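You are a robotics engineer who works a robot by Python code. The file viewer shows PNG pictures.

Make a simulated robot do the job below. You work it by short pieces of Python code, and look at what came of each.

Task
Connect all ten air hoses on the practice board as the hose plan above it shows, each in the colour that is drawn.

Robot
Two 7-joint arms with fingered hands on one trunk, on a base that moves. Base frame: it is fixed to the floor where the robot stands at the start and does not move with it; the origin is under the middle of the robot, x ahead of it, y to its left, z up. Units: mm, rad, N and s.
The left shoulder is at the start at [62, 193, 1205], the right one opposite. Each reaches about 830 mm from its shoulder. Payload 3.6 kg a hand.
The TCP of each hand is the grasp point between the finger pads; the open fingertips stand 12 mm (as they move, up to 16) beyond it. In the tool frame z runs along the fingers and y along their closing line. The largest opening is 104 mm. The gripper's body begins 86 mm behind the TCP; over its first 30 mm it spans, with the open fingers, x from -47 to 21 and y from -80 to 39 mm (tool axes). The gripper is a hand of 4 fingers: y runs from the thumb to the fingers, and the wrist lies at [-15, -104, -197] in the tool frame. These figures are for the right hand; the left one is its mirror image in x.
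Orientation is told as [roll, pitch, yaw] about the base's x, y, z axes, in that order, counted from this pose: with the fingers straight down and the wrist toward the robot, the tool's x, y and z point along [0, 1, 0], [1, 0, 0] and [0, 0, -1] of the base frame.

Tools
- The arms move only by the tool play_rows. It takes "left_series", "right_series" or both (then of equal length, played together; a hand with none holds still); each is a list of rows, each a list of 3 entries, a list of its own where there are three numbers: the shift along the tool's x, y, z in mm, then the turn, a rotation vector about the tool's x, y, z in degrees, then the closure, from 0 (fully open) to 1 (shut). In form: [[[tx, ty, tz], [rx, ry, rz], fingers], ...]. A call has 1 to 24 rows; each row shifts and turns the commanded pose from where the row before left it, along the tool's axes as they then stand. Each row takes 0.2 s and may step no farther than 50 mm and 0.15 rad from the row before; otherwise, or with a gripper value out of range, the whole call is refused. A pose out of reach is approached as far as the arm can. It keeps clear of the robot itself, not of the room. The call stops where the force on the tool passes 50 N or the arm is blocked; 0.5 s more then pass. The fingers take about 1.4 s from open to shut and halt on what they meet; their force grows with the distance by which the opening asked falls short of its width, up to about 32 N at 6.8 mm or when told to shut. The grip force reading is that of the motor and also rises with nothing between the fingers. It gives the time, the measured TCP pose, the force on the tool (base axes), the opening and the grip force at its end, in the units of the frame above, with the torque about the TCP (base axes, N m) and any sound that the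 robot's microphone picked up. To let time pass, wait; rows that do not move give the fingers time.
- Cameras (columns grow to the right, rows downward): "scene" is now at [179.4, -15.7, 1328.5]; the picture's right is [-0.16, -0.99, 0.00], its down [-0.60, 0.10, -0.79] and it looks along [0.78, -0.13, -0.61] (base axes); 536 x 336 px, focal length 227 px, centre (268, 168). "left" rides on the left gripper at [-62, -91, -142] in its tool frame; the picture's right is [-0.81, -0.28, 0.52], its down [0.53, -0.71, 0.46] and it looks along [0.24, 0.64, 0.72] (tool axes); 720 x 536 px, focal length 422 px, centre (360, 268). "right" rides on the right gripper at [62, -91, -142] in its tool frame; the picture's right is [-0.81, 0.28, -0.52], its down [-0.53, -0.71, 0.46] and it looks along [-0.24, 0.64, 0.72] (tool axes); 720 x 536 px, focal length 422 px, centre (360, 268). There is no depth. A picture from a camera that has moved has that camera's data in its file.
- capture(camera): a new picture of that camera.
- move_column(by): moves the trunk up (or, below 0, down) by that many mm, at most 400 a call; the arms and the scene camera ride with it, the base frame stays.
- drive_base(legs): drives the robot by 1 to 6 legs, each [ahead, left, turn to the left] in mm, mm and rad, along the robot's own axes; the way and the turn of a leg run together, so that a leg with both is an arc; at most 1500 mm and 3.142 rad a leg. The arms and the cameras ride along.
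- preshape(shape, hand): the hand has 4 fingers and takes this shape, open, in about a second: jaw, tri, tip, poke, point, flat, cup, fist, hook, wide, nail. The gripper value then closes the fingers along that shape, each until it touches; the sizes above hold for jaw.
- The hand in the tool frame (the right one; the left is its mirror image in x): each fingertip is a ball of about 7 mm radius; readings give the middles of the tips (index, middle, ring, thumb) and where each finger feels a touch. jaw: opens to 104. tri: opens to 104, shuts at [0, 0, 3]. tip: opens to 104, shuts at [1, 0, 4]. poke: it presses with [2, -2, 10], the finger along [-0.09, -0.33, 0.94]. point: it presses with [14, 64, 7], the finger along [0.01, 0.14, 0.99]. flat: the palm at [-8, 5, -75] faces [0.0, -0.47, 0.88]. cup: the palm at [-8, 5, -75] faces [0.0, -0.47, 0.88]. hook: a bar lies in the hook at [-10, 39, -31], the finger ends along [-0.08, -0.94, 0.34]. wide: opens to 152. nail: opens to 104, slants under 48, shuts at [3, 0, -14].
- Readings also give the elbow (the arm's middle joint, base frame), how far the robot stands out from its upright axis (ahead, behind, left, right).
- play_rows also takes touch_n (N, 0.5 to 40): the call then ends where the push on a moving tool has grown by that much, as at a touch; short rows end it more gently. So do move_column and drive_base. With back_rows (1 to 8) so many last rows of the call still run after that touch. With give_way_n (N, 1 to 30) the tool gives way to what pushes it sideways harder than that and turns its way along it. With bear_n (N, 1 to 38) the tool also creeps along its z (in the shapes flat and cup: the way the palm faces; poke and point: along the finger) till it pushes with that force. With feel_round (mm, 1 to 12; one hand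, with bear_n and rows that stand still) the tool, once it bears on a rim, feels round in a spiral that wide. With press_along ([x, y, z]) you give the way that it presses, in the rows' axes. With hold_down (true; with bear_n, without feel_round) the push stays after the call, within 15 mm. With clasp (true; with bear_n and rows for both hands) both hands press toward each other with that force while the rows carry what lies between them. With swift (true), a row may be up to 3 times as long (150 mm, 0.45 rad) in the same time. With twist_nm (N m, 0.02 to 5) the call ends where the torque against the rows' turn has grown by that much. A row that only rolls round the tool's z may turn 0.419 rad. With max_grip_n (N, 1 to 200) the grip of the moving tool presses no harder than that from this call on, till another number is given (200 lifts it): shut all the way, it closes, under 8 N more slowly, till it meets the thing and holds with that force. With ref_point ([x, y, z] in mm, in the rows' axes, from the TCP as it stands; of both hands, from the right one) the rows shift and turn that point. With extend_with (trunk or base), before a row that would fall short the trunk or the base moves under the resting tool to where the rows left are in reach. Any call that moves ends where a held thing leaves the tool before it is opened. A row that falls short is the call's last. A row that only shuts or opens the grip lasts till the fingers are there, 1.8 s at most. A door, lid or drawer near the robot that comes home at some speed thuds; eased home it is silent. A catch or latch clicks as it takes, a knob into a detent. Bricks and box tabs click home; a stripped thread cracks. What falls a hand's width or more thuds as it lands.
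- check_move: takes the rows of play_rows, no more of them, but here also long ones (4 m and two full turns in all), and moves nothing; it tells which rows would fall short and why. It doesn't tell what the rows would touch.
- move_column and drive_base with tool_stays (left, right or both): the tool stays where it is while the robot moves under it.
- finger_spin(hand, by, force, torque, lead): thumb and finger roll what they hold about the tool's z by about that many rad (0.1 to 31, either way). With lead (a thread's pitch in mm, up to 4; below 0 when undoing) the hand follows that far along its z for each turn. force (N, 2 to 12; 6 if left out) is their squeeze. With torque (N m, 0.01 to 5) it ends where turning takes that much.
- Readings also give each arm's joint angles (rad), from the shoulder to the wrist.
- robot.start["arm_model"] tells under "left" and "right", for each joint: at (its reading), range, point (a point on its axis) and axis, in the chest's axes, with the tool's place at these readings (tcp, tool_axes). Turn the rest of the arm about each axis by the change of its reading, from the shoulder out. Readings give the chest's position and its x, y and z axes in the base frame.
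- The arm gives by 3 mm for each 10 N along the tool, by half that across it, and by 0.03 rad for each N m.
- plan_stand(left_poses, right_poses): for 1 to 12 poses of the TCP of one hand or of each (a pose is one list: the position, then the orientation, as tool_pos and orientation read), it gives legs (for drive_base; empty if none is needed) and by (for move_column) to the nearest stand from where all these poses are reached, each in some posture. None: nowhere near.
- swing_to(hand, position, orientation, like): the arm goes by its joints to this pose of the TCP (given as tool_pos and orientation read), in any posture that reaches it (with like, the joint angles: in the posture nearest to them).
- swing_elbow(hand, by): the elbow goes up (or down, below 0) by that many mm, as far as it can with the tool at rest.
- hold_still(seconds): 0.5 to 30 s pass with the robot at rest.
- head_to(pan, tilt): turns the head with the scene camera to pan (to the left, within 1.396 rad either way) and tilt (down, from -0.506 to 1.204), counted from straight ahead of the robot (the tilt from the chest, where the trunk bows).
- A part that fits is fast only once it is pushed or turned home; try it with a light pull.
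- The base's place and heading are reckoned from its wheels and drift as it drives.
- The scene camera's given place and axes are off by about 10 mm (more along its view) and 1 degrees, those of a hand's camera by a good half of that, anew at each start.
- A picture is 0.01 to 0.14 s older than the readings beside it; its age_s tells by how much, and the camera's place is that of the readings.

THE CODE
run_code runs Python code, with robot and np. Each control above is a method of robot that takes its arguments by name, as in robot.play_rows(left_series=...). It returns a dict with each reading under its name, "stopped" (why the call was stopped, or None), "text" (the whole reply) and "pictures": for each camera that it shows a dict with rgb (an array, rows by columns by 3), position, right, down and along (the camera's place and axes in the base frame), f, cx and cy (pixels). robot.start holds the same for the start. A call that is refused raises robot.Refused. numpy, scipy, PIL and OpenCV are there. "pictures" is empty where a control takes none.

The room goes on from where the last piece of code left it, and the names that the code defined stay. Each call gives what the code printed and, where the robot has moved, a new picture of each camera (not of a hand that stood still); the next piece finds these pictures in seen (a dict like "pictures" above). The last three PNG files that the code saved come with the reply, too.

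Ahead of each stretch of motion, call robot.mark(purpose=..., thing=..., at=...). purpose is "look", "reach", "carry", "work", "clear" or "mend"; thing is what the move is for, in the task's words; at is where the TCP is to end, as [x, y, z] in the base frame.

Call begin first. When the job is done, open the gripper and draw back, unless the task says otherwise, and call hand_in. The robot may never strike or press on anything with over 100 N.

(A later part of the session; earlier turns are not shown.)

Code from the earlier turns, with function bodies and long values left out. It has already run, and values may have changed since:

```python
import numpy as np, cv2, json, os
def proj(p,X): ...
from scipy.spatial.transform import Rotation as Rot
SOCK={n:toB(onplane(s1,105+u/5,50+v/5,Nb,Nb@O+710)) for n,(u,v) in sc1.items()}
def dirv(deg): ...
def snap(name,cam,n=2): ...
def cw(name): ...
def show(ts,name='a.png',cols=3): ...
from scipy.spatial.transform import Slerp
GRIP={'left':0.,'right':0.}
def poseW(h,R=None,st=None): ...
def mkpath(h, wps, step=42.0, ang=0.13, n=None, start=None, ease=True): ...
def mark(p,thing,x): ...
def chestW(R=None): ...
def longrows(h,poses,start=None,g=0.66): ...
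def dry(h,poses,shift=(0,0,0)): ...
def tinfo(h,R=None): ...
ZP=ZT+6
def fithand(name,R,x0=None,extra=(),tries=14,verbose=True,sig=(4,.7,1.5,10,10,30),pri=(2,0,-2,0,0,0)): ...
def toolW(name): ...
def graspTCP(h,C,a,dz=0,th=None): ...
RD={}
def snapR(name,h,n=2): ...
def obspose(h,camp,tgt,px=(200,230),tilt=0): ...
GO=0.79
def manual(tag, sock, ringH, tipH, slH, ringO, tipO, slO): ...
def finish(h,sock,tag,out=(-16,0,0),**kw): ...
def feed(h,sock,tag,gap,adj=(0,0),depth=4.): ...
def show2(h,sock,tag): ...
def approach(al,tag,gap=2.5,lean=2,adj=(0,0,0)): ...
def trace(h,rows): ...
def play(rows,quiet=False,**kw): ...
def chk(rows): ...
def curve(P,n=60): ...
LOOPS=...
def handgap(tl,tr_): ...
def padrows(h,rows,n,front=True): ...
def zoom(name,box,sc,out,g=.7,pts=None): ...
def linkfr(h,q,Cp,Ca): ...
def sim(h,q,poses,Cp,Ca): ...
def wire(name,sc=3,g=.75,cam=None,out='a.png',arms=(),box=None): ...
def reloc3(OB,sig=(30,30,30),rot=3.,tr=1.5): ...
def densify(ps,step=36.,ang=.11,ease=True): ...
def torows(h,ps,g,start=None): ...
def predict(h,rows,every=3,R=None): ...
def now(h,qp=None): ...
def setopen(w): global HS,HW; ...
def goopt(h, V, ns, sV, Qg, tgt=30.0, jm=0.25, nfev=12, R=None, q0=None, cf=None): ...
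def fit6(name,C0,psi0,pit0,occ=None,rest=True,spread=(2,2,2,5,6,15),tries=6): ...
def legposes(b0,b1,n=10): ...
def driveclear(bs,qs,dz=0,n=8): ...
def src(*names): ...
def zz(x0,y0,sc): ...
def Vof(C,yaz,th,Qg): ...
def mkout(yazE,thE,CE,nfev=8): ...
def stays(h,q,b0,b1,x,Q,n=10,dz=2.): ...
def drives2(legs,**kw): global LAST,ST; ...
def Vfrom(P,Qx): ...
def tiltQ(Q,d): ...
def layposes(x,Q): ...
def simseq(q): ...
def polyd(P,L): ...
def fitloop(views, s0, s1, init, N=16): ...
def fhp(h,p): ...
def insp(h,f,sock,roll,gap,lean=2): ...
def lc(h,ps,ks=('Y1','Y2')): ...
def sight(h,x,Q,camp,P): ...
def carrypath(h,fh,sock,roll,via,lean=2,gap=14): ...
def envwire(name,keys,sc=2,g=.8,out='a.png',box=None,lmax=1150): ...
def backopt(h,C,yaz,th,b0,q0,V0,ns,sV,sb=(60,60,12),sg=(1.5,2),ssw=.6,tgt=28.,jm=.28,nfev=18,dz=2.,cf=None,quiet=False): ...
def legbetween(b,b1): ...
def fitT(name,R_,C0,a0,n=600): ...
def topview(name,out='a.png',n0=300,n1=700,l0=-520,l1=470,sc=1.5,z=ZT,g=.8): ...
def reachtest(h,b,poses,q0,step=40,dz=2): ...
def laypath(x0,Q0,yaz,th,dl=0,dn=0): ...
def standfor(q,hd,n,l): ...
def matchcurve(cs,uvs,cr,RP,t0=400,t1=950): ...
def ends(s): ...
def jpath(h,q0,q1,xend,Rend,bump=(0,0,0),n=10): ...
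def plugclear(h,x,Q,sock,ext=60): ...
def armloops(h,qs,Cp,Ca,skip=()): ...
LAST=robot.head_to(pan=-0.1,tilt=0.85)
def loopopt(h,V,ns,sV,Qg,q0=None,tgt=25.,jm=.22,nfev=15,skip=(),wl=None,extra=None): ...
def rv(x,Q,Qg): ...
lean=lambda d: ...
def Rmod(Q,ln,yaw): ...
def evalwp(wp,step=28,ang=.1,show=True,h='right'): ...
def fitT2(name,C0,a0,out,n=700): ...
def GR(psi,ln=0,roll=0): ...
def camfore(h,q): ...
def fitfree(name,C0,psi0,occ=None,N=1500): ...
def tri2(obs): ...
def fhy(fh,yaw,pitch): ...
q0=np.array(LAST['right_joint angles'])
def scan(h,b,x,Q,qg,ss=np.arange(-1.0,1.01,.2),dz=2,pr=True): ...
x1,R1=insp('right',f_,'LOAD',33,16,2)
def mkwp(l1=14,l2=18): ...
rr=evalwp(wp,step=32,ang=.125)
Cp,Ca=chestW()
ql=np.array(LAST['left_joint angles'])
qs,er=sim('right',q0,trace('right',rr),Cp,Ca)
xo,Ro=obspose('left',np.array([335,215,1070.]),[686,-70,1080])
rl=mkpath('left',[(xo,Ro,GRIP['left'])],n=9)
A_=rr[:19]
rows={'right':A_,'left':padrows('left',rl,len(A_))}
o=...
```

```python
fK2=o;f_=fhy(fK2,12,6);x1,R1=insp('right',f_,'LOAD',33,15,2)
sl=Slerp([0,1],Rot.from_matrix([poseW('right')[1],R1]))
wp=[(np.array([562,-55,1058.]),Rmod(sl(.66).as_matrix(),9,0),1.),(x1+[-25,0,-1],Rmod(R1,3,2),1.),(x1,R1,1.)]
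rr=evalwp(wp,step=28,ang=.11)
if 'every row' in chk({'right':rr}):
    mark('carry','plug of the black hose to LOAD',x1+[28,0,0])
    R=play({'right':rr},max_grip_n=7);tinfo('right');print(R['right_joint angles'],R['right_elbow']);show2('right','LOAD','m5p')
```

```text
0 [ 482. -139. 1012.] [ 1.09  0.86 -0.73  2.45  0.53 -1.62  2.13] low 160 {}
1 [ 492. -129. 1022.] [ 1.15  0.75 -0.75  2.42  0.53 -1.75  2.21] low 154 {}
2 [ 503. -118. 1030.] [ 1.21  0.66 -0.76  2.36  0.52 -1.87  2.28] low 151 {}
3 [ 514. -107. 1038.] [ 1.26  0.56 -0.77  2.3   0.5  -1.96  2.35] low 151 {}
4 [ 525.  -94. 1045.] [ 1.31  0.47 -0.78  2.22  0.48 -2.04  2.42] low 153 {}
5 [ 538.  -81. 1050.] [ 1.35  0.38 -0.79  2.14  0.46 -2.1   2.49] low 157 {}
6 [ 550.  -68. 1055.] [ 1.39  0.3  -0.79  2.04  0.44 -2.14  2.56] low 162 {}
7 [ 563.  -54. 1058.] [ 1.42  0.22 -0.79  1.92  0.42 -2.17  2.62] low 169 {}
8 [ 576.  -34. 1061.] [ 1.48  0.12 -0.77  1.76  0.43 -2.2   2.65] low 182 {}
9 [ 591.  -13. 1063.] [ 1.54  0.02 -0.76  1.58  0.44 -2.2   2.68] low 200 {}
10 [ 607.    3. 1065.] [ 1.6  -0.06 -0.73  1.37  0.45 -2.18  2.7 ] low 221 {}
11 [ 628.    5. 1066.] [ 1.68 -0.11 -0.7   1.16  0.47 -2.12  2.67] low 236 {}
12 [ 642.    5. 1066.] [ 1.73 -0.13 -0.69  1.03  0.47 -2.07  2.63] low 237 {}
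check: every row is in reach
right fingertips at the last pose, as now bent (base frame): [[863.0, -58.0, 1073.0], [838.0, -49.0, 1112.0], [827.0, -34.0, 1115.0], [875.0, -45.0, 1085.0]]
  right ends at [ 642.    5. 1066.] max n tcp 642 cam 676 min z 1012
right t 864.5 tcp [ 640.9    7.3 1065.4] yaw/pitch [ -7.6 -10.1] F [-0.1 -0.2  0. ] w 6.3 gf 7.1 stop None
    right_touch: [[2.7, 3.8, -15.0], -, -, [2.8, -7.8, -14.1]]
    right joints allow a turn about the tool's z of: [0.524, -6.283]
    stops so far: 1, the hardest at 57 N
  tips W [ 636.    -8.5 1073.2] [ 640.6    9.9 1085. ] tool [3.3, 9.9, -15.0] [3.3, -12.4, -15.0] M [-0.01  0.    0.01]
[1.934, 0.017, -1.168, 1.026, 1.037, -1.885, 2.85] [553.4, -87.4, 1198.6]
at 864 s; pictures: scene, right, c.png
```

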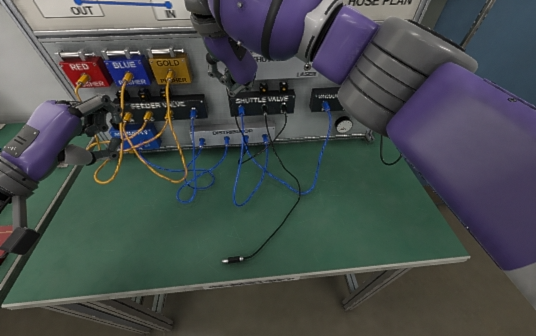

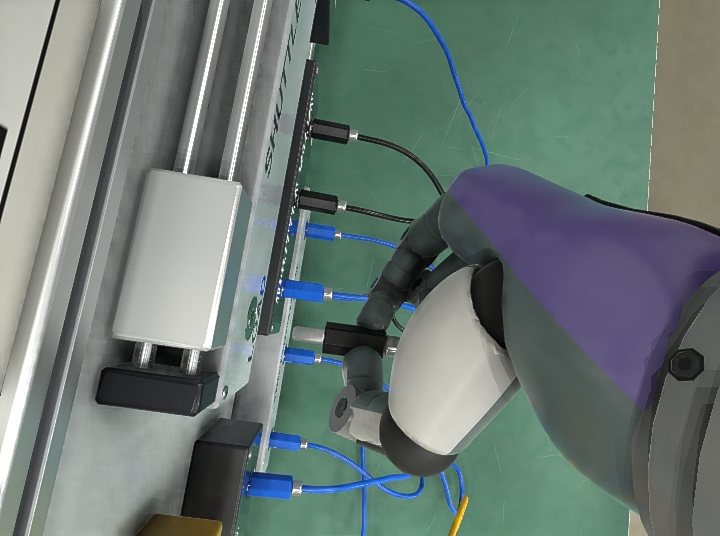

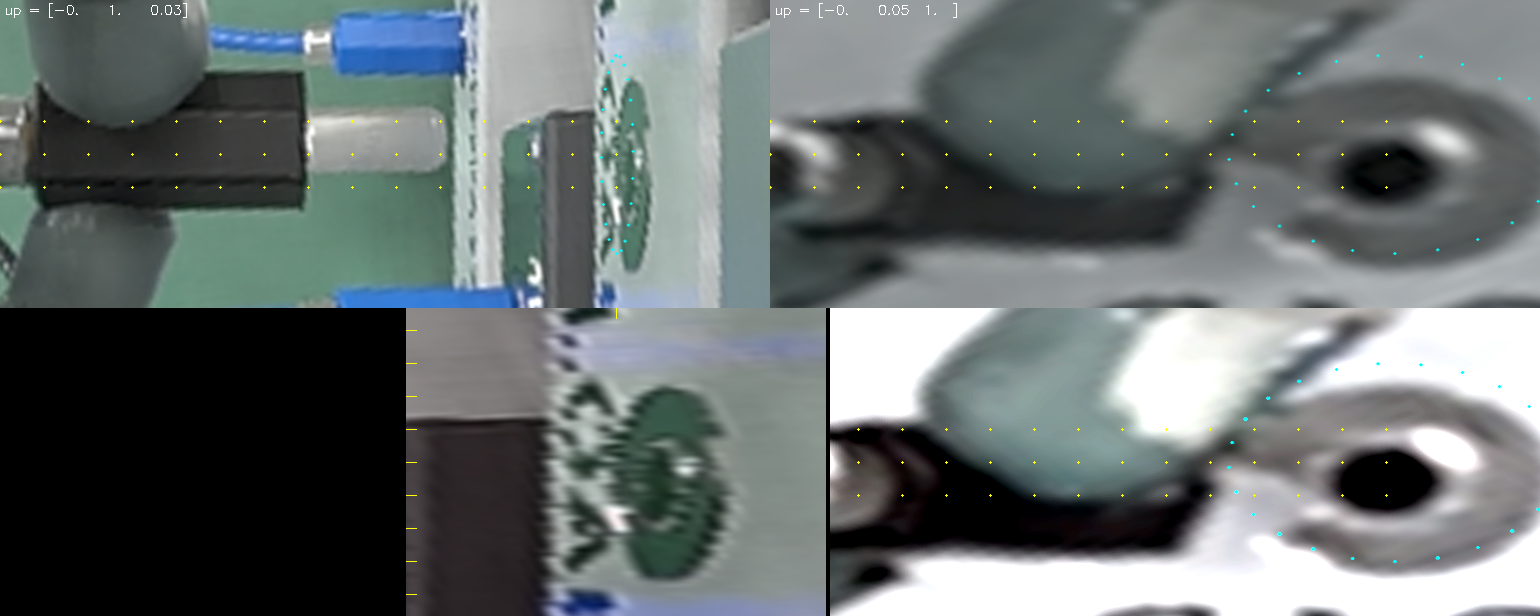

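```python
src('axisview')
snapR('m5po2','left',10);c=cw('m5po2');u,v=proj(c,SOCK['LOAD']-[20,0,0]);print(u,v)
zoom('m5po2',(int(u)-45,int(v)-35,int(u)+45,int(v)+35),14,'a.png',g=.8)
snapR('m5ph2','right',4);o=fithand('m5ph2',RD['m5ph2'],pri=(6,1,-1,12,5,0),sig=(4,.7,1.5,8,10,30),tries=10);show([o['img']],'b.png')
x,Q=toolW('m5ph2');print('tip',(x+Q@o['tip']-SOCK['LOAD']).round(1),'axis',(Q@o['a']).round(3))
```

```text
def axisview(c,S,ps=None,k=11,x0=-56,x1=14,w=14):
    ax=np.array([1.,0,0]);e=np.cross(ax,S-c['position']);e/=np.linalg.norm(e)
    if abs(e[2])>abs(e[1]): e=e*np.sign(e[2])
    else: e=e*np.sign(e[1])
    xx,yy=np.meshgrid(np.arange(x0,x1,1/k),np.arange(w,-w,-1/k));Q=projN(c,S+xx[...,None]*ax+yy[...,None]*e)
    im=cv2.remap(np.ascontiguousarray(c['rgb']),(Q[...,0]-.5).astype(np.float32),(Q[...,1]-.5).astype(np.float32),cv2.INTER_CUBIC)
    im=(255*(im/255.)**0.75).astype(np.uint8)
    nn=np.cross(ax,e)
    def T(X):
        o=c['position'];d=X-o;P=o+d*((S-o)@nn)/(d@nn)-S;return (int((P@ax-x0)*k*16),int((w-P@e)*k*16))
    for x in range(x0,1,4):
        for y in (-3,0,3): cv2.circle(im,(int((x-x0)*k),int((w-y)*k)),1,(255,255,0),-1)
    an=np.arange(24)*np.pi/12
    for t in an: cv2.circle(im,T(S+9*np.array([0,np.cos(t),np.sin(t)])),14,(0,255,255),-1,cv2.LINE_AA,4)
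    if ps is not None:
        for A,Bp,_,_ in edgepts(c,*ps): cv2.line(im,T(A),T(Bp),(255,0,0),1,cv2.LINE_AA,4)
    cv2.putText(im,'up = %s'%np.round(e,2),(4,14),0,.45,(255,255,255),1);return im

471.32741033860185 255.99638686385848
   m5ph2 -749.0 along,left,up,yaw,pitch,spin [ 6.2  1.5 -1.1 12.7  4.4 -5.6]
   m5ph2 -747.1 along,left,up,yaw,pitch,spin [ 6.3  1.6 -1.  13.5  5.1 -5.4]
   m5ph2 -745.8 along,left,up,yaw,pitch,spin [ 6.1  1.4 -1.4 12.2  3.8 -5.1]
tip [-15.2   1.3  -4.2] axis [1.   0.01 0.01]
at 864 s; pictures: a.png, b.png
```

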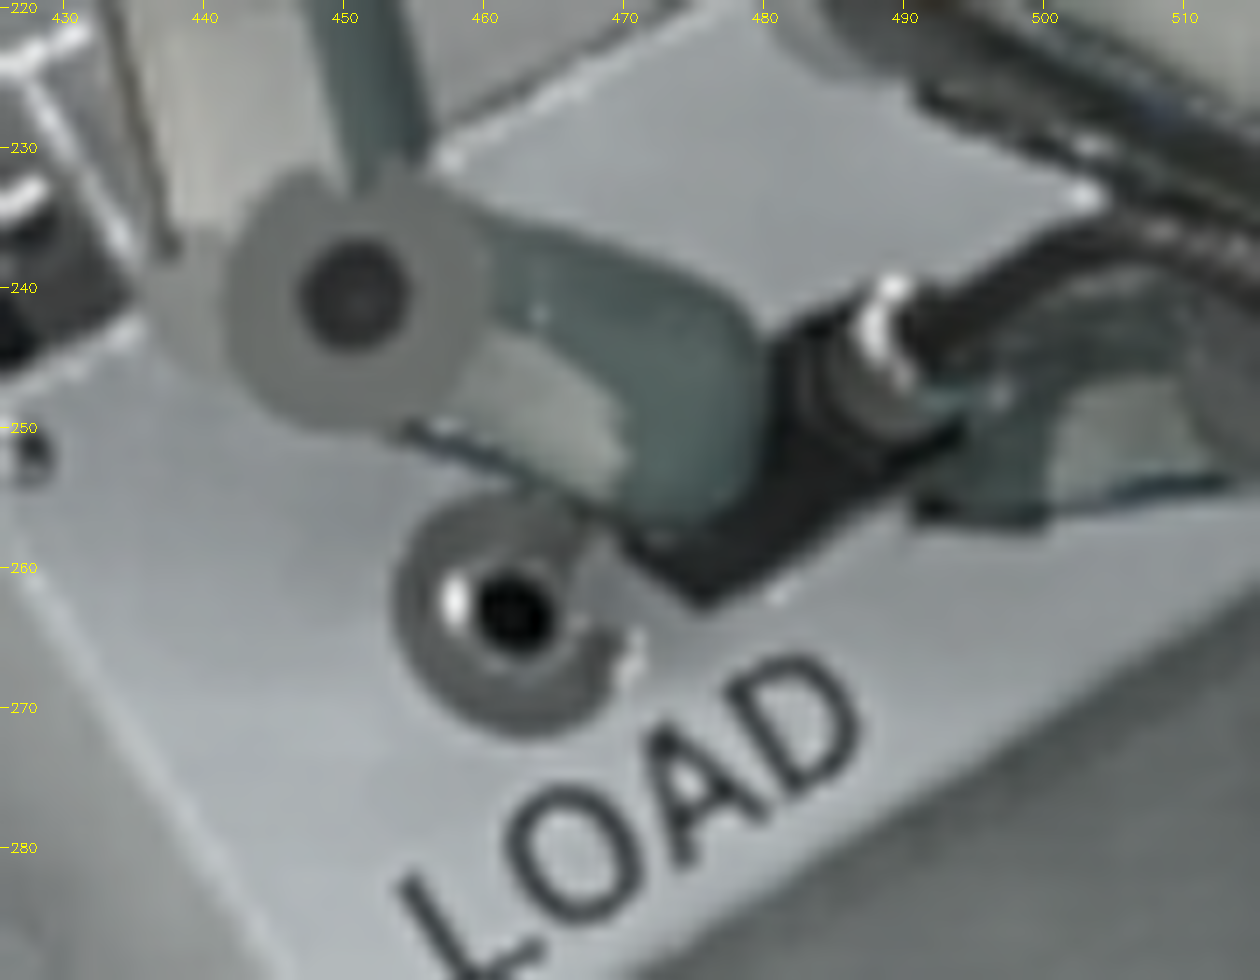

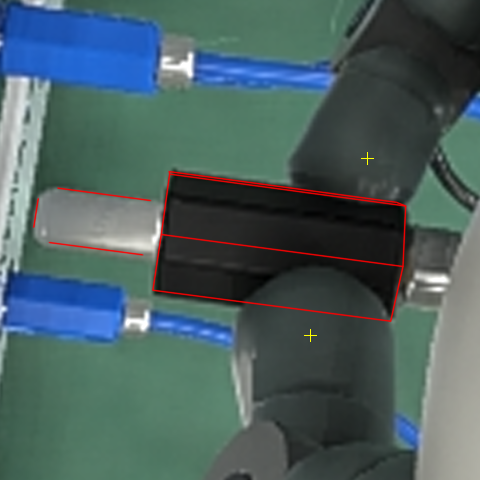

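```python
al=manual('m5p','LOAD',(630,176),(447,140),0.2,(1386,172),(1256,184),-1.0)
approach(al,'m5q',gap=3.2,lean=1.5)
```

```text
tip-S [-16.6   3.3  -1.3] gap by observer 11.8 yaw,pitch [ 0.2 -1. ] in hand yaw,pitch [11.6  3.3]
cam front at home (np.float64(696.8), array([  -1., 1264.]))
check: every row is in reach
right fingertips at the last pose, as now bent (base frame): [[873.0, -68.0, 1073.0], [847.0, -57.0, 1111.0], [836.0, -42.0, 1113.0], [885.0, -54.0, 1085.0]]
  right ends at [ 655.    4. 1066.] max n tcp 655 cam 681 min z 1065
right t 865.5 tcp [ 656.3    4.  1066.2] yaw/pitch [-8.6 -7.9] F [-0.8 -0.   0.9] w 6.3 gf 7.0 stop None
    right_touch: [[3.0, 4.2, -14.6], -, -, [2.6, -8.8, -14.1]]
    right joints allow a turn about the tool's z of: [0.524, -4.712]
    stops so far: 1, the hardest at 57 N
[1.939, 0.005, -1.176, 0.983, 1.004, -1.845, 2.838]
at 866 s; pictures: scene, right, c.png
```

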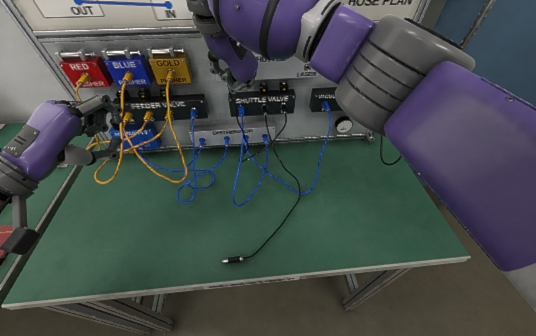

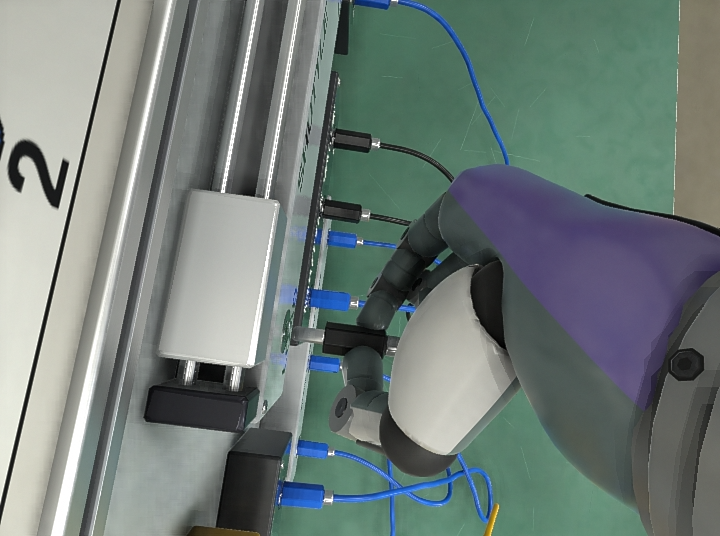

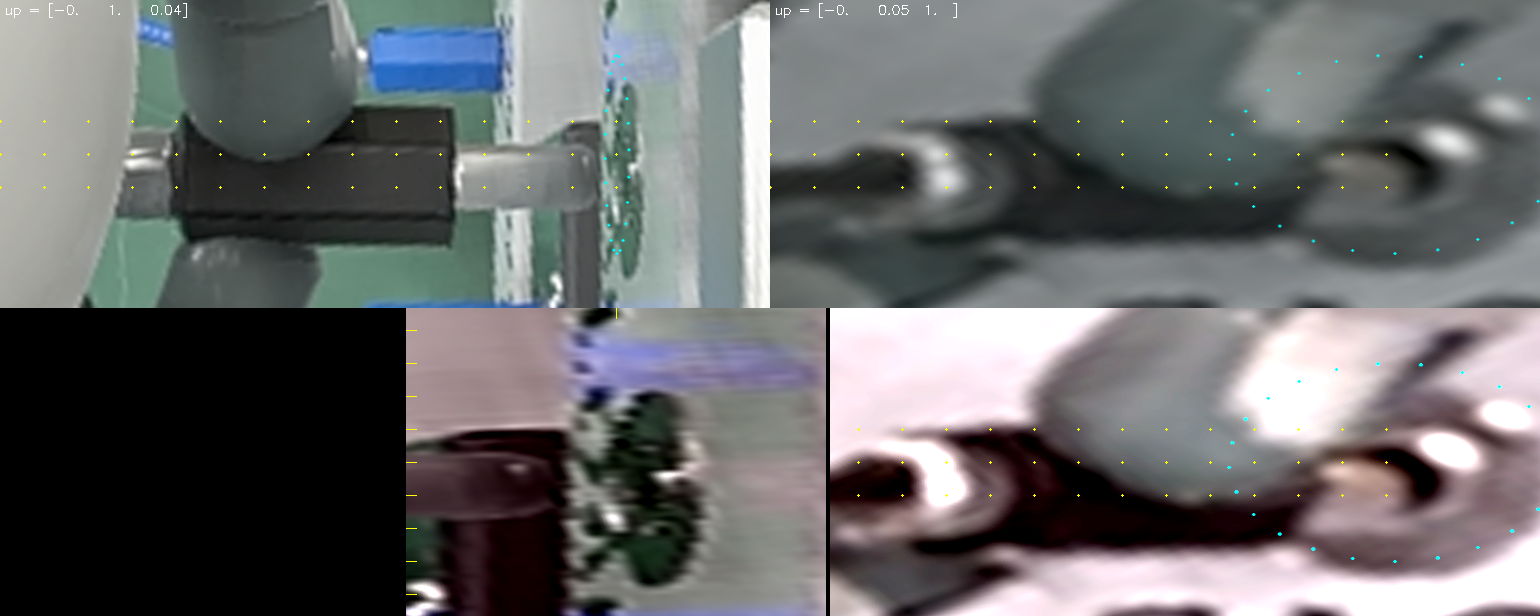

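```python
ims=feed('right','LOAD','m5r',2.7,(-.4,.8),depth=4.5)
```

```text
right t 867.2 tcp [ 661.7    2.8 1066.4] yaw/pitch [-8.4 -8. ] F [-1.3  0.7  0.1] w 6.3 gf 7.2 stop None
    right_touch: [[2.6, 5.2, -14.3], -, -, [4.2, -7.7, -13.4]]
    right joints allow a turn about the tool's z of: [0.698, -4.538]
    stops so far: 1, the hardest at 57 N
  tips W [ 656.2  -12.9 1074. ] [ 658.7    6.4 1086.6] tool [3.3, 9.9, -15.0] [1.4, -13.2, -15.9] M [ 0.03 -0.03  0.03]
at 867 s; pictures: scene, right, a.png
```

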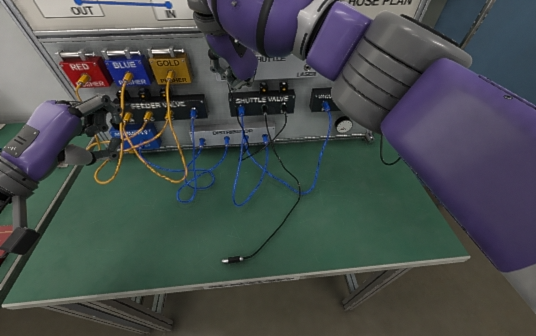

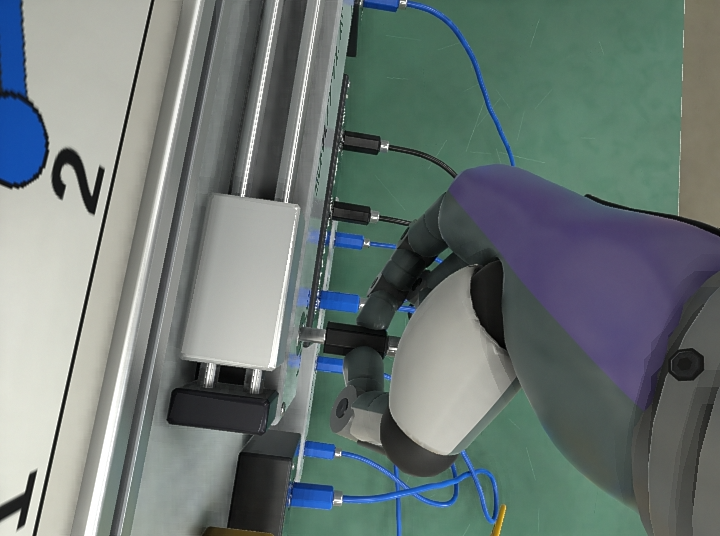

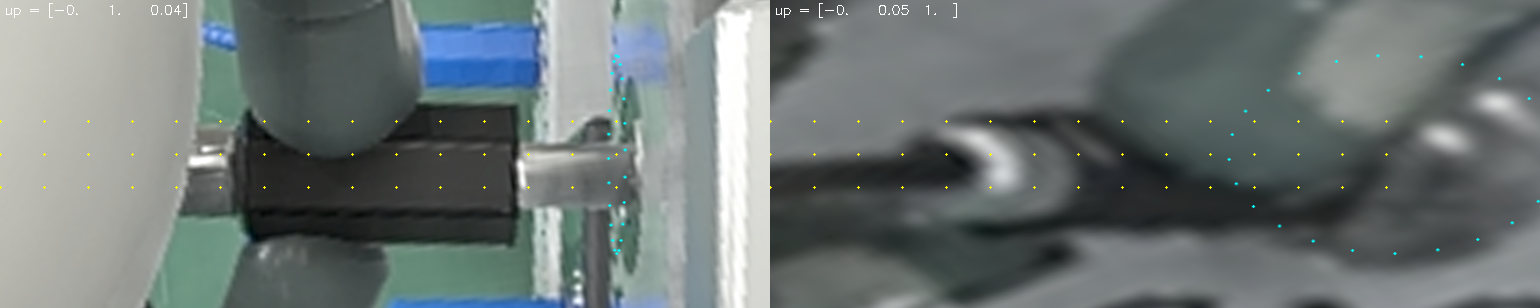

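```python
w=finish('right','LOAD','m5s',out=(-30,0,0),lat=(-.35,.75),lean=3,d=20,tn=20);print(w and w[0])
```

```text
right t 871.0 tcp [ 677.8    3.5 1066.4] yaw/pitch [-10.   -5.3] F [-17.7  -0.6  -3.8] w 4.6 gf 26.2 stop None
    right_touch: [[4.1, 4.6, -12.5], -, -, [1.1, -5.9, -13.6]]
    right joints allow a turn about the tool's z of: [0.349, -4.363]
    heard: snap
    stops so far: 1, the hardest at 57 N
  tips W [ 673.2  -10.6 1074. ] [ 671.6    6.6 1084.3] tool [4.2, 8.4, -13.7] [-0.9, -10.9, -15.8] M [-0.01 -0.12 -0.13]
right t 872.3 tcp [ 674.3    3.5 1066.7] yaw/pitch [-9.9 -5.2] F [ 7.9  2.3 -2.4] w 3.6 gf 26.1 stop None
    right_touch: [[3.8, 3.3, -13.3], -, -, [2.9, -6.2, -12.8]]
    right joints allow a turn about the tool's z of: [0.349, -4.538]
    stops so far: 1, the hardest at 57 N
  hand moved [-3.5  0.1  0.3]
[ 645.79  -12.65 1091.96]
at 873 s; pictures: scene, right, a.png
```

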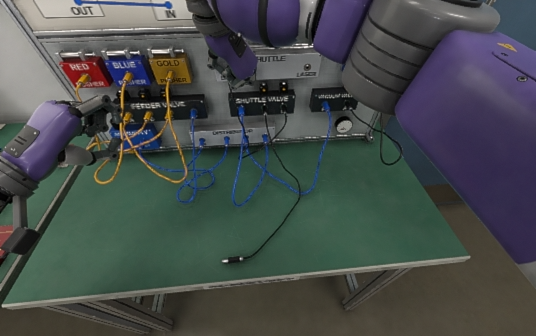

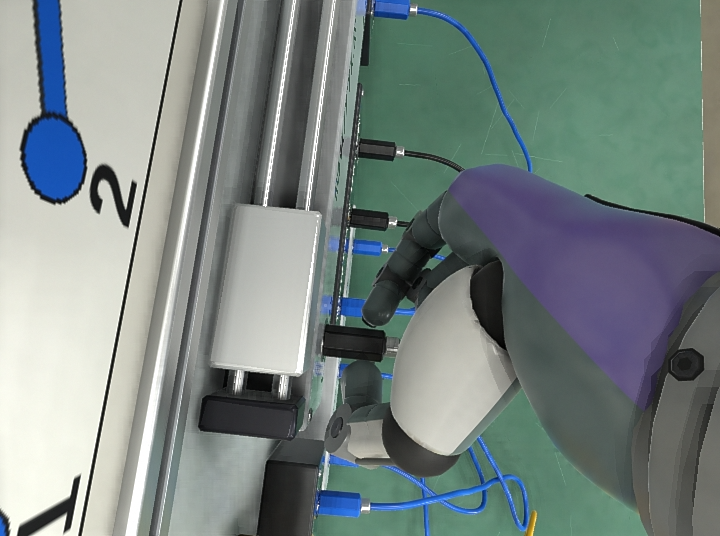

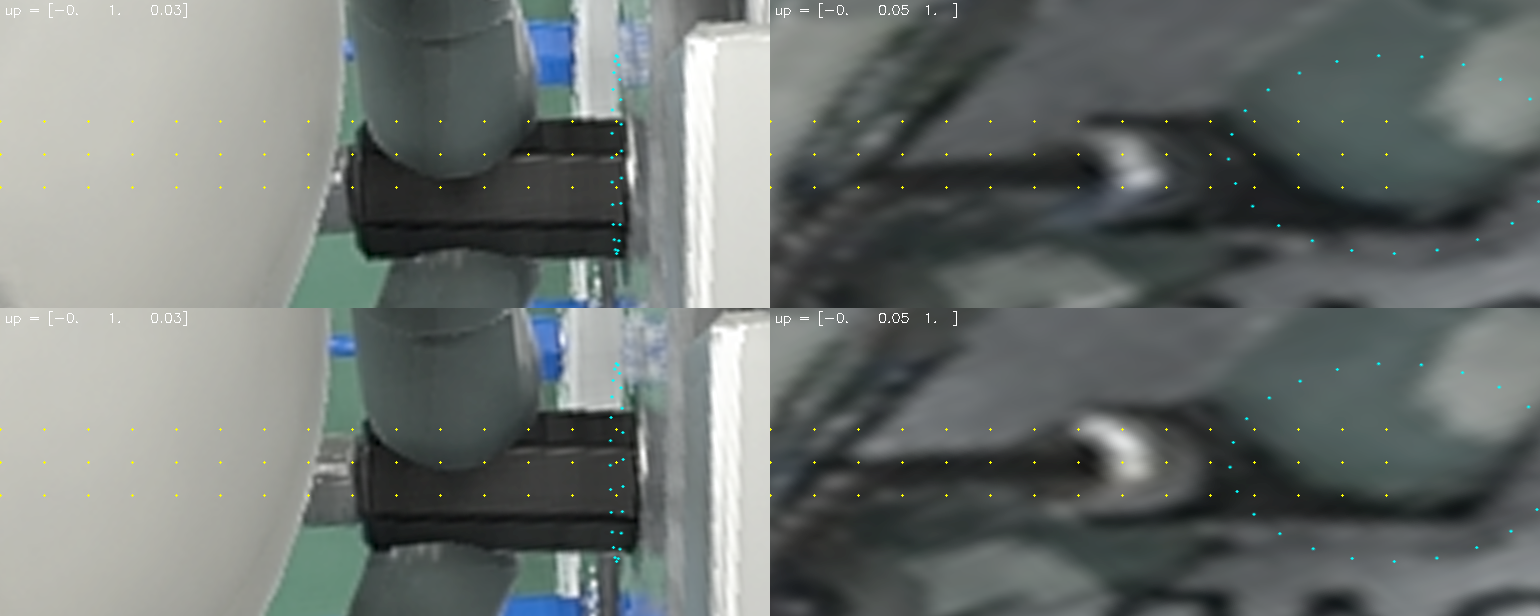

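```python
snap('sM5','scene',8);zoom('sM5',(195,50,345,275),6,'a.png',g=.6)
snapR('lM5','left',4);zoom('lM5',(400,200,720,536),3,'b.png',g=.7)
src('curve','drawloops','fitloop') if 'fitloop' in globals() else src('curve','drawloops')
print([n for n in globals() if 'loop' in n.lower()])
```

```text
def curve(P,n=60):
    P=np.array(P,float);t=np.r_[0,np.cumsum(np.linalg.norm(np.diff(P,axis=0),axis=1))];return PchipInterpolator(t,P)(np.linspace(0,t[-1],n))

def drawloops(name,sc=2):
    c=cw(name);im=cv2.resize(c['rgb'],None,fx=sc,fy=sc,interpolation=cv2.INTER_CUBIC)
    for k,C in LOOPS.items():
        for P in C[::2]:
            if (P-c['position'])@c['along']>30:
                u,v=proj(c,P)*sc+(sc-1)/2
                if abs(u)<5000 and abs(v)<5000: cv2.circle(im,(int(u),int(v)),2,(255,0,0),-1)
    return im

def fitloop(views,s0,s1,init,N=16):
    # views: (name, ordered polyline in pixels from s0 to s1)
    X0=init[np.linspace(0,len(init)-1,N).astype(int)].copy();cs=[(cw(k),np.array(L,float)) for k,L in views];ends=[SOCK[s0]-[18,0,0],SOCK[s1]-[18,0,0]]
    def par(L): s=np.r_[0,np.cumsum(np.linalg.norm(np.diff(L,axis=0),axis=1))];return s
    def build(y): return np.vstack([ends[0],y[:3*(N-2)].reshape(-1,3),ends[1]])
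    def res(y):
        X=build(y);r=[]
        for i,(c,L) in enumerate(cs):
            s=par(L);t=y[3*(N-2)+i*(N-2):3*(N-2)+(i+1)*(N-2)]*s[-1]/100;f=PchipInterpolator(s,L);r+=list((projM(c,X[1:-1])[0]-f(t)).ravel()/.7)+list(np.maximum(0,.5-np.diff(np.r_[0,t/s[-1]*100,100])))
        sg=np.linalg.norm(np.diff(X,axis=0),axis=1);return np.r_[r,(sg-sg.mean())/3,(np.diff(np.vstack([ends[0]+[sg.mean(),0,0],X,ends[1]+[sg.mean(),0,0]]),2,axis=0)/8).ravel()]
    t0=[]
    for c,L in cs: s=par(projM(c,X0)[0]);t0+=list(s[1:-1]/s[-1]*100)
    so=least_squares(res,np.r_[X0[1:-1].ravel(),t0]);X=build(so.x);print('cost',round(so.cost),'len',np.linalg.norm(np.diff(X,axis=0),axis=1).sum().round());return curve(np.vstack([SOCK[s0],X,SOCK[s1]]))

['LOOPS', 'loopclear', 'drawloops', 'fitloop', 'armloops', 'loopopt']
at 873 s; pictures: a.png, b.png
```

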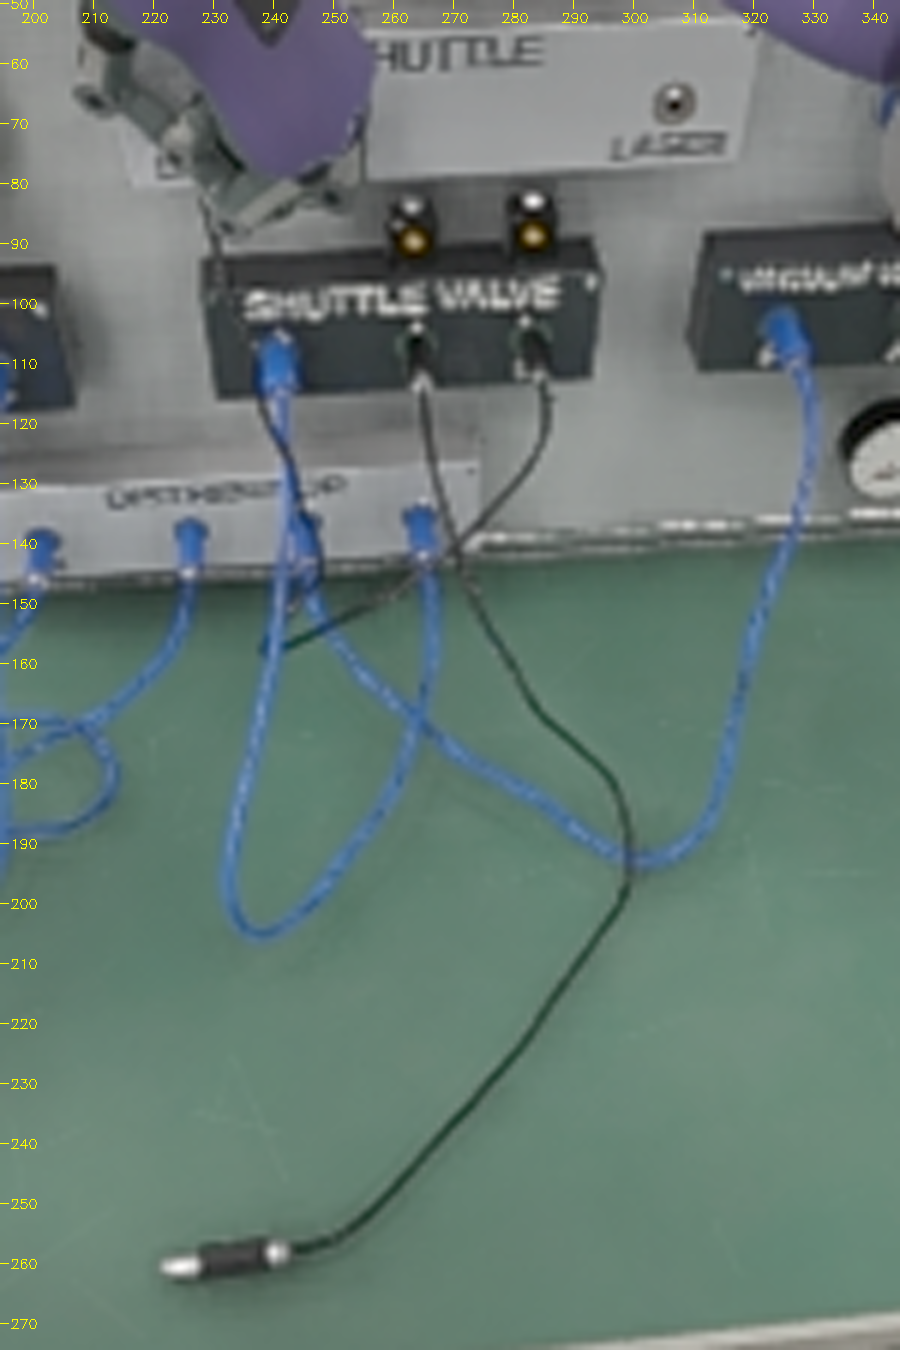

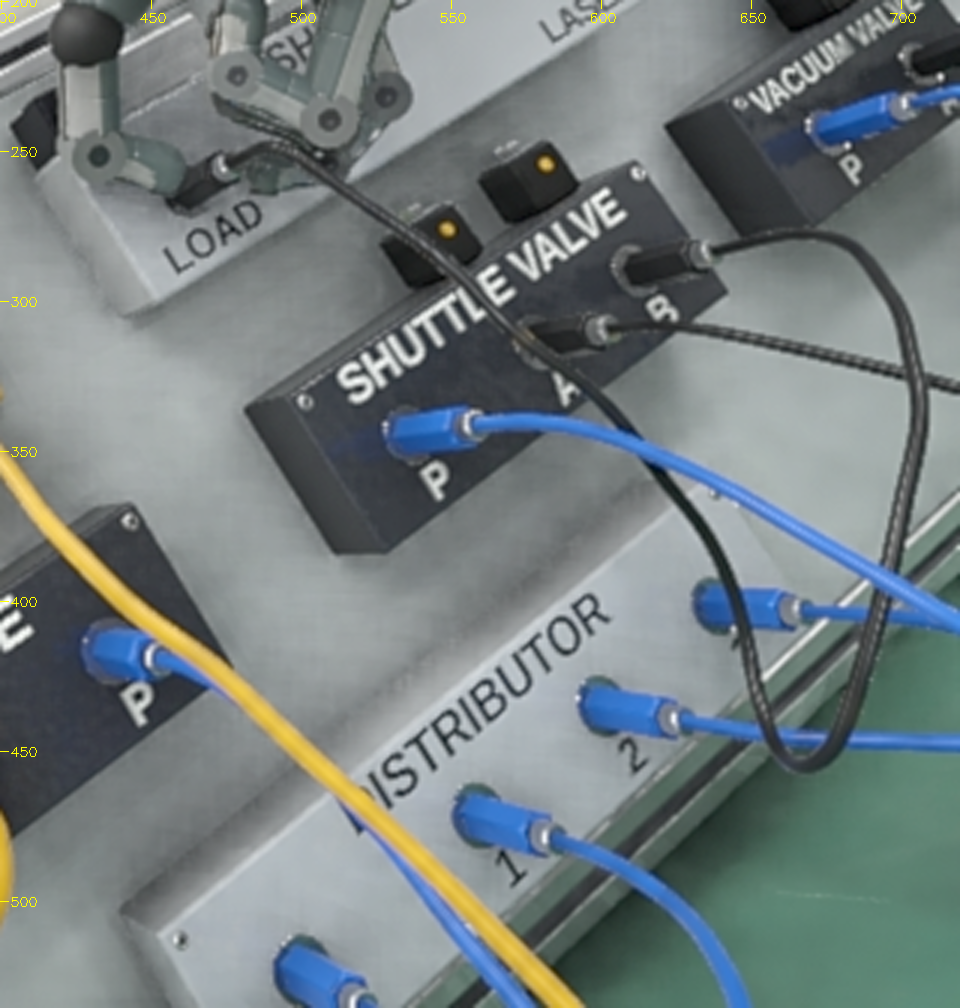

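```python
LOOPS['K2']=curve([[686,-131,980],[640,-132,977],[605,-110,965],[595,-70,935],[590,-25,890],[590,-35,930],[600,-25,1000],[620,-5,1062],[650,-1,1080],[686,-1,1080]])
def onz(nm,uv,z):
    c=cw(nm);d=c['along']+c['right']*(uv[0]-c['cx'])/c['f']+c['down']*(uv[1]-c['cy'])/c['f'];return c['position']+d*(z-c['position'][2])/d[2]
z6=zz(195,50,6);pn=onz('sM5',z6(160,1267),ZP);pr_=onz('sM5',z6(291,1252),ZP);print(pn,pr_,np.linalg.norm(pn-pr_))
aK=(pn-pr_)/np.linalg.norm(pn-pr_);CK=pn-aK*25.25;psiK=np.degrees(np.arctan2(aK[1],aK[0]));print(CK,psiK)
xg,Rg=graspTCP('right',CK,dirv(psiK),9)
x,Q=poseW('right');sl=Slerp([0,1],Rot.from_matrix([Q,Rg]))
wp=[w,(np.array([590,-25,1088.]),Rmod(sl(.08).as_matrix(),4,0),GO),(np.array([500,-25,1020.]),sl(.45).as_matrix(),GO),(np.array([405,-5,925.]),sl(.9).as_matrix(),GO),(xg+[0,0,22],Rg,GO),(xg,Rg,GO)]
LK3=LOOPS.pop('K3');rr=evalwp(wp,step=32,ang=.12);print(len(rr));print(dry('right',[(v[0],v[1]) for v in wp]))
```

```text
[361.02  43.35 826.8 ] [361.35  -2.81 826.8 ] 46.16974914004608
[361.2  18.1 826.8] 90.41356584186384
0 [ 663.   -4. 1081.] [ 2.07  0.05 -1.41  0.99  1.21 -1.73  2.91] low 251 {'K2': (14, 0, 'ttip')}
1 [ 640.  -15. 1092.] [ 2.08  0.14 -1.39  1.19  1.23 -1.79  3.  ] low 262 {'K2': (26, 0, 'ttip')}
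2 [ 607.  -23. 1090.] [ 2.06  0.25 -1.4   1.46  1.21 -1.81  3.1 ] low 259 {'K2': (39, 0, 'ttip')}
3 [ 582.  -25. 1086.] [ 2.05  0.31 -1.41  1.64  1.19 -1.82  3.13] low 254 {}
4 [ 564.  -25. 1079.] [ 2.04  0.35 -1.42  1.76  1.17 -1.8   3.09] low 248 {}
5 [ 549.  -25. 1069.] [ 2.03  0.39 -1.45  1.86  1.14 -1.78  3.04] low 238 {}
6 [ 535.  -25. 1056.] [ 2.02  0.43 -1.48  1.95  1.1  -1.74  2.99] low 227 {}
7 [ 522.  -25. 1042.] [ 2.    0.46 -1.51  2.03  1.05 -1.7   2.93] low 214 {}
8 [ 509.  -25. 1029.] [ 1.99  0.5  -1.54  2.1   1.   -1.66  2.86] low 202 {}
9 [ 495.  -25. 1016.] [ 1.97  0.53 -1.58  2.16  0.94 -1.61  2.8 ] low 191 {}
10 [ 482.  -24. 1004.] [ 1.96  0.56 -1.62  2.23  0.87 -1.57  2.75] low 181 {}
11 [468. -22. 993.] [ 1.95  0.58 -1.67  2.28  0.8  -1.53  2.69] low 172 {}
12 [455. -20. 981.] [ 1.94  0.6  -1.71  2.32  0.72 -1.48  2.63] low 162 {}
13 [442. -16. 969.] [ 1.92  0.61 -1.77  2.36  0.64 -1.44  2.57] low 150 {}
14 [429. -13. 955.] [ 1.9   0.62 -1.82  2.38  0.55 -1.39  2.5 ] low 137 {}
15 [416.  -8. 939.] [ 1.88  0.62 -1.88  2.4   0.46 -1.34  2.44] low 122 {}
16 [402.  -4. 921.] [ 1.86  0.62 -1.94  2.4   0.36 -1.3   2.39] low 105 {}
17 [384.   4. 897.] [ 1.8   0.58 -1.99  2.4   0.26 -1.31  2.39] low 82 {}
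18 [367.  14. 869.] [ 1.73  0.53 -2.05  2.36  0.14 -1.3   2.39] low 54 {}
19 [362.  17. 840.] [ 1.68  0.52 -2.1   2.29  0.05 -1.25  2.38] low 25 {}
20 [362.  17. 824.] [ 1.65  0.51 -2.12  2.25  0.01 -1.23  2.39] low 9 {}
21
right hand would fall short: row 3, 4, 5, 6 (row 3: joint 3, 7 at its end (1 is at the shoulder); short by 85.0 mm and 0.506 rad; another posture of the arm reaches the last pose; with extend_with the robot looks for a place from
at 873 s; pictures: scene
```

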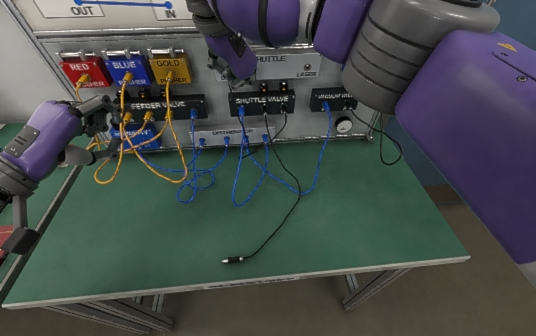

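```python
for t in scan('right',(15,-28,0),xg,Rg,[1.65,.51,-2.12,2.25,.01,-1.23,2.39],ss=np.arange(-.4,1.61,.2)): print(t)
print(LAST['right_joint angles'],linkfr('right',np.array(LAST['right_joint angles']),*chestW())[2].round(0))
print(robot.check_move(right_series=longrows('right',[(v[0],v[1]) for v in wp]))['text'][:900])
```

```text
(0.25, 3, np.float64(-0.4), array([ 1.84,  0.36, -2.32,  2.25,  0.03, -1.24,  2.64]), array([ 370., -312., 1139.]), np.float64(0.0))
(0.26, 4, np.float64(-0.2), array([ 1.75,  0.43, -2.22,  2.25,  0.03, -1.24,  2.51]), array([ 357., -332., 1116.]), np.float64(0.0))
(0.26, 4, np.float64(0.0), array([ 1.65,  0.49, -2.11,  2.25,  0.02, -1.24,  2.39]), array([ 341., -348., 1093.]), np.float64(0.0))
(0.26, 4, np.float64(0.2), array([ 1.54,  0.54, -2.  ,  2.25,  0.01, -1.25,  2.27]), array([ 324., -360., 1071.]), np.float64(0.0))
(0.26, 4, np.float64(0.4), array([ 1.43,  0.58, -1.89,  2.25,  0.01, -1.25,  2.16]), array([ 305., -370., 1050.]), np.float64(0.0))
(0.26, 4, np.float64(0.6), array([ 1.32,  0.6 , -1.77,  2.25,  0.  , -1.25,  2.05]), array([ 286., -376., 1029.]), np.float64(0.0))
(0.26, 4, np.float64(0.8), array([ 1.2 ,  0.62, -1.65,  2.25, -0.  , -1.25,  1.94]), array([ 265., -379., 1010.]), np.float64(0.0))
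(0.26, 4, np.float64(1.0), array([ 1.09,  0.62, -1.52,  2.25, -0.01, -1.25,  1.83]), array([ 244., -379.,  992.]), np.float64(0.0))
(0.26, 4, np.float64(1.2), array([ 0.97,  0.61, -1.4 ,  2.25, -0.02, -1.24,  1.72]), array([ 221., -377.,  975.]), np.float64(0.0))
(0.26, 4, np.float64(1.4), array([ 0.85,  0.59, -1.28,  2.25, -0.02, -1.24,  1.62]), array([ 198., -371.,  959.]), np.float64(0.0))
(0.26, 4, np.float64(1.6), array([ 0.74,  0.55, -1.17,  2.25, -0.03, -1.24,  1.5 ]), array([ 174., -363.,  944.]), np.float64(0.0))
[2.054, 0.003, -1.421, 0.909, 1.194, -1.696, 2.883] [[  76. -150. 1208.]
 [  76. -218. 1208.]
 [ 170. -218. 1214.]
 [ 387. -190. 1230.]
 [ 467. -136. 1243.]
 [ 586.   17. 1272.]
 [ 600.    7. 1220.]]
right hand would fall short: row 3, 4, 5, 6 (row 3: joint 3, 7 at its end (1 is at the shoulder); short by 85.0 mm and 0.506 rad; another posture of the arm reaches the last pose; with extend_with the robot looks for a place from which the rows are in reach)
right fingertips at the last pose, as now bent (base frame): [[656.0, 100.0, 837.0], [624.0, 85.0, 869.0], [613.0, 71.0, 868.0], [624.0, 117.0, 837.0]]
at 873 s; pictures: scene
```

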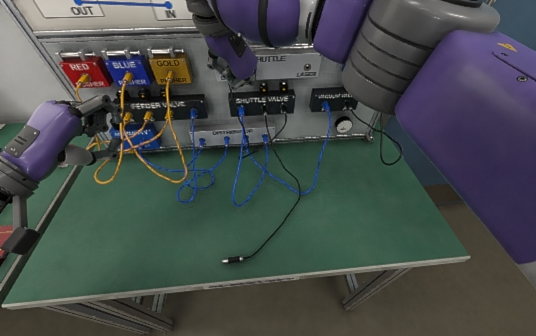

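```python
Cp,Ca=chestW();qn=np.array(LAST['right_joint angles']);x,Q=poseW('right')
w0=(w[0]+[8,0,-2],Rmod(Q,0,3),GO)
qs,er=sim('right',qn,densify([(x,Q),w0[:2]],step=10),Cp,Ca);qa=qs[-1];print(qa.round(2))
xh=xg+[0,0,30]
for s in (0,.4,.8):
    qb=scan('right',(15,-28,0),xh,Rg,[1.65,.51,-2.12,2.25,.01,-1.23,2.39],ss=[s])[0][3]
    P=[linkfr('right',q,Cp,Ca)[:2] for q in np.linspace(qa,qb,6)]
    print(s,qb);print([p.round(0).tolist() for p,_ in P])
    wp=[w0]+[(p,Qp,GO) for p,Qp in P[1:-1]]+[(xh,Rg,GO),(xg,Rg,GO)]
    rr=evalwp(wp,step=32,ang=.12,show=False);qs,er=sim('right',qn,trace('right',rr),Cp,Ca);print(len(rr),qs.min(0).round(2),qs.max(0).round(2),qs[-1].round(2),armloops('right',qs,Cp,Ca))
    print(robot.check_move(right_series=rr[:24])['text'].split('\n')[0][:200])
```

```text
[ 2.08  0.11 -1.39  1.1   1.23 -1.75  2.9 ]
0 [ 1.71  0.51 -2.08  2.33  0.1  -1.28  2.37]
[[654.0, -13.0, 1090.0], [653.0, -21.0, 1037.0], [626.0, -17.0, 981.0], [569.0, -4.0, 924.0], [479.0, 10.0, 877.0], [363.0, 19.0, 856.0]]
20 [ 1.78  0.07 -2.27  1.02  0.02 -1.75  2.55] [ 2.08  0.43 -1.4   2.34  1.21 -1.23  2.9 ] [ 1.78  0.42 -2.27  2.25  0.02 -1.23  2.56] {'B4': (-7, 11, 'ttip'), 'K2': (-4, 10, 'idip')}
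every row is in reach
0.4 [ 1.49  0.59 -1.85  2.33  0.08 -1.3   2.14]
[[654.0, -13.0, 1090.0], [649.0, -23.0, 1025.0], [618.0, -22.0, 962.0], [559.0, -10.0, 907.0], [472.0, 6.0, 868.0], [366.0, 20.0, 859.0]]
19 [ 1.74  0.07 -2.22  1.02  0.02 -1.75  2.5 ] [ 2.08  0.46 -1.4   2.33  1.21 -1.23  2.9 ] [ 1.74  0.45 -2.22  2.25  0.02 -1.23  2.51] {'B3': (42, 11, 'rpip'), 'B4': (-7, 8, 'ttip'), 'K2': (-7, 9, 'itip')}
every row is in reach
0.8 [ 1.25  0.62 -1.62  2.33  0.07 -1.32  1.93]
[[654.0, -13.0, 1090.0], [642.0, -20.0, 1011.0], [604.0, -18.0, 941.0], [541.0, -8.0, 886.0], [457.0, 7.0, 855.0], [361.0, 20.0, 855.0]]
19 [ 1.7   0.06 -2.18  1.01  0.02 -1.75  2.45] [ 2.08  0.48 -1.4   2.32  1.22 -1.23  2.9 ] [ 1.7   0.48 -2.18  2.25  0.02 -1.23  2.46] {'B3': (29, 10, 'idip'), 'B4': (-10, 10, 'tip_j'), 'K2': (-8, 8, 'mpip')}
every row is in reach
at 873 s; pictures: scene
```

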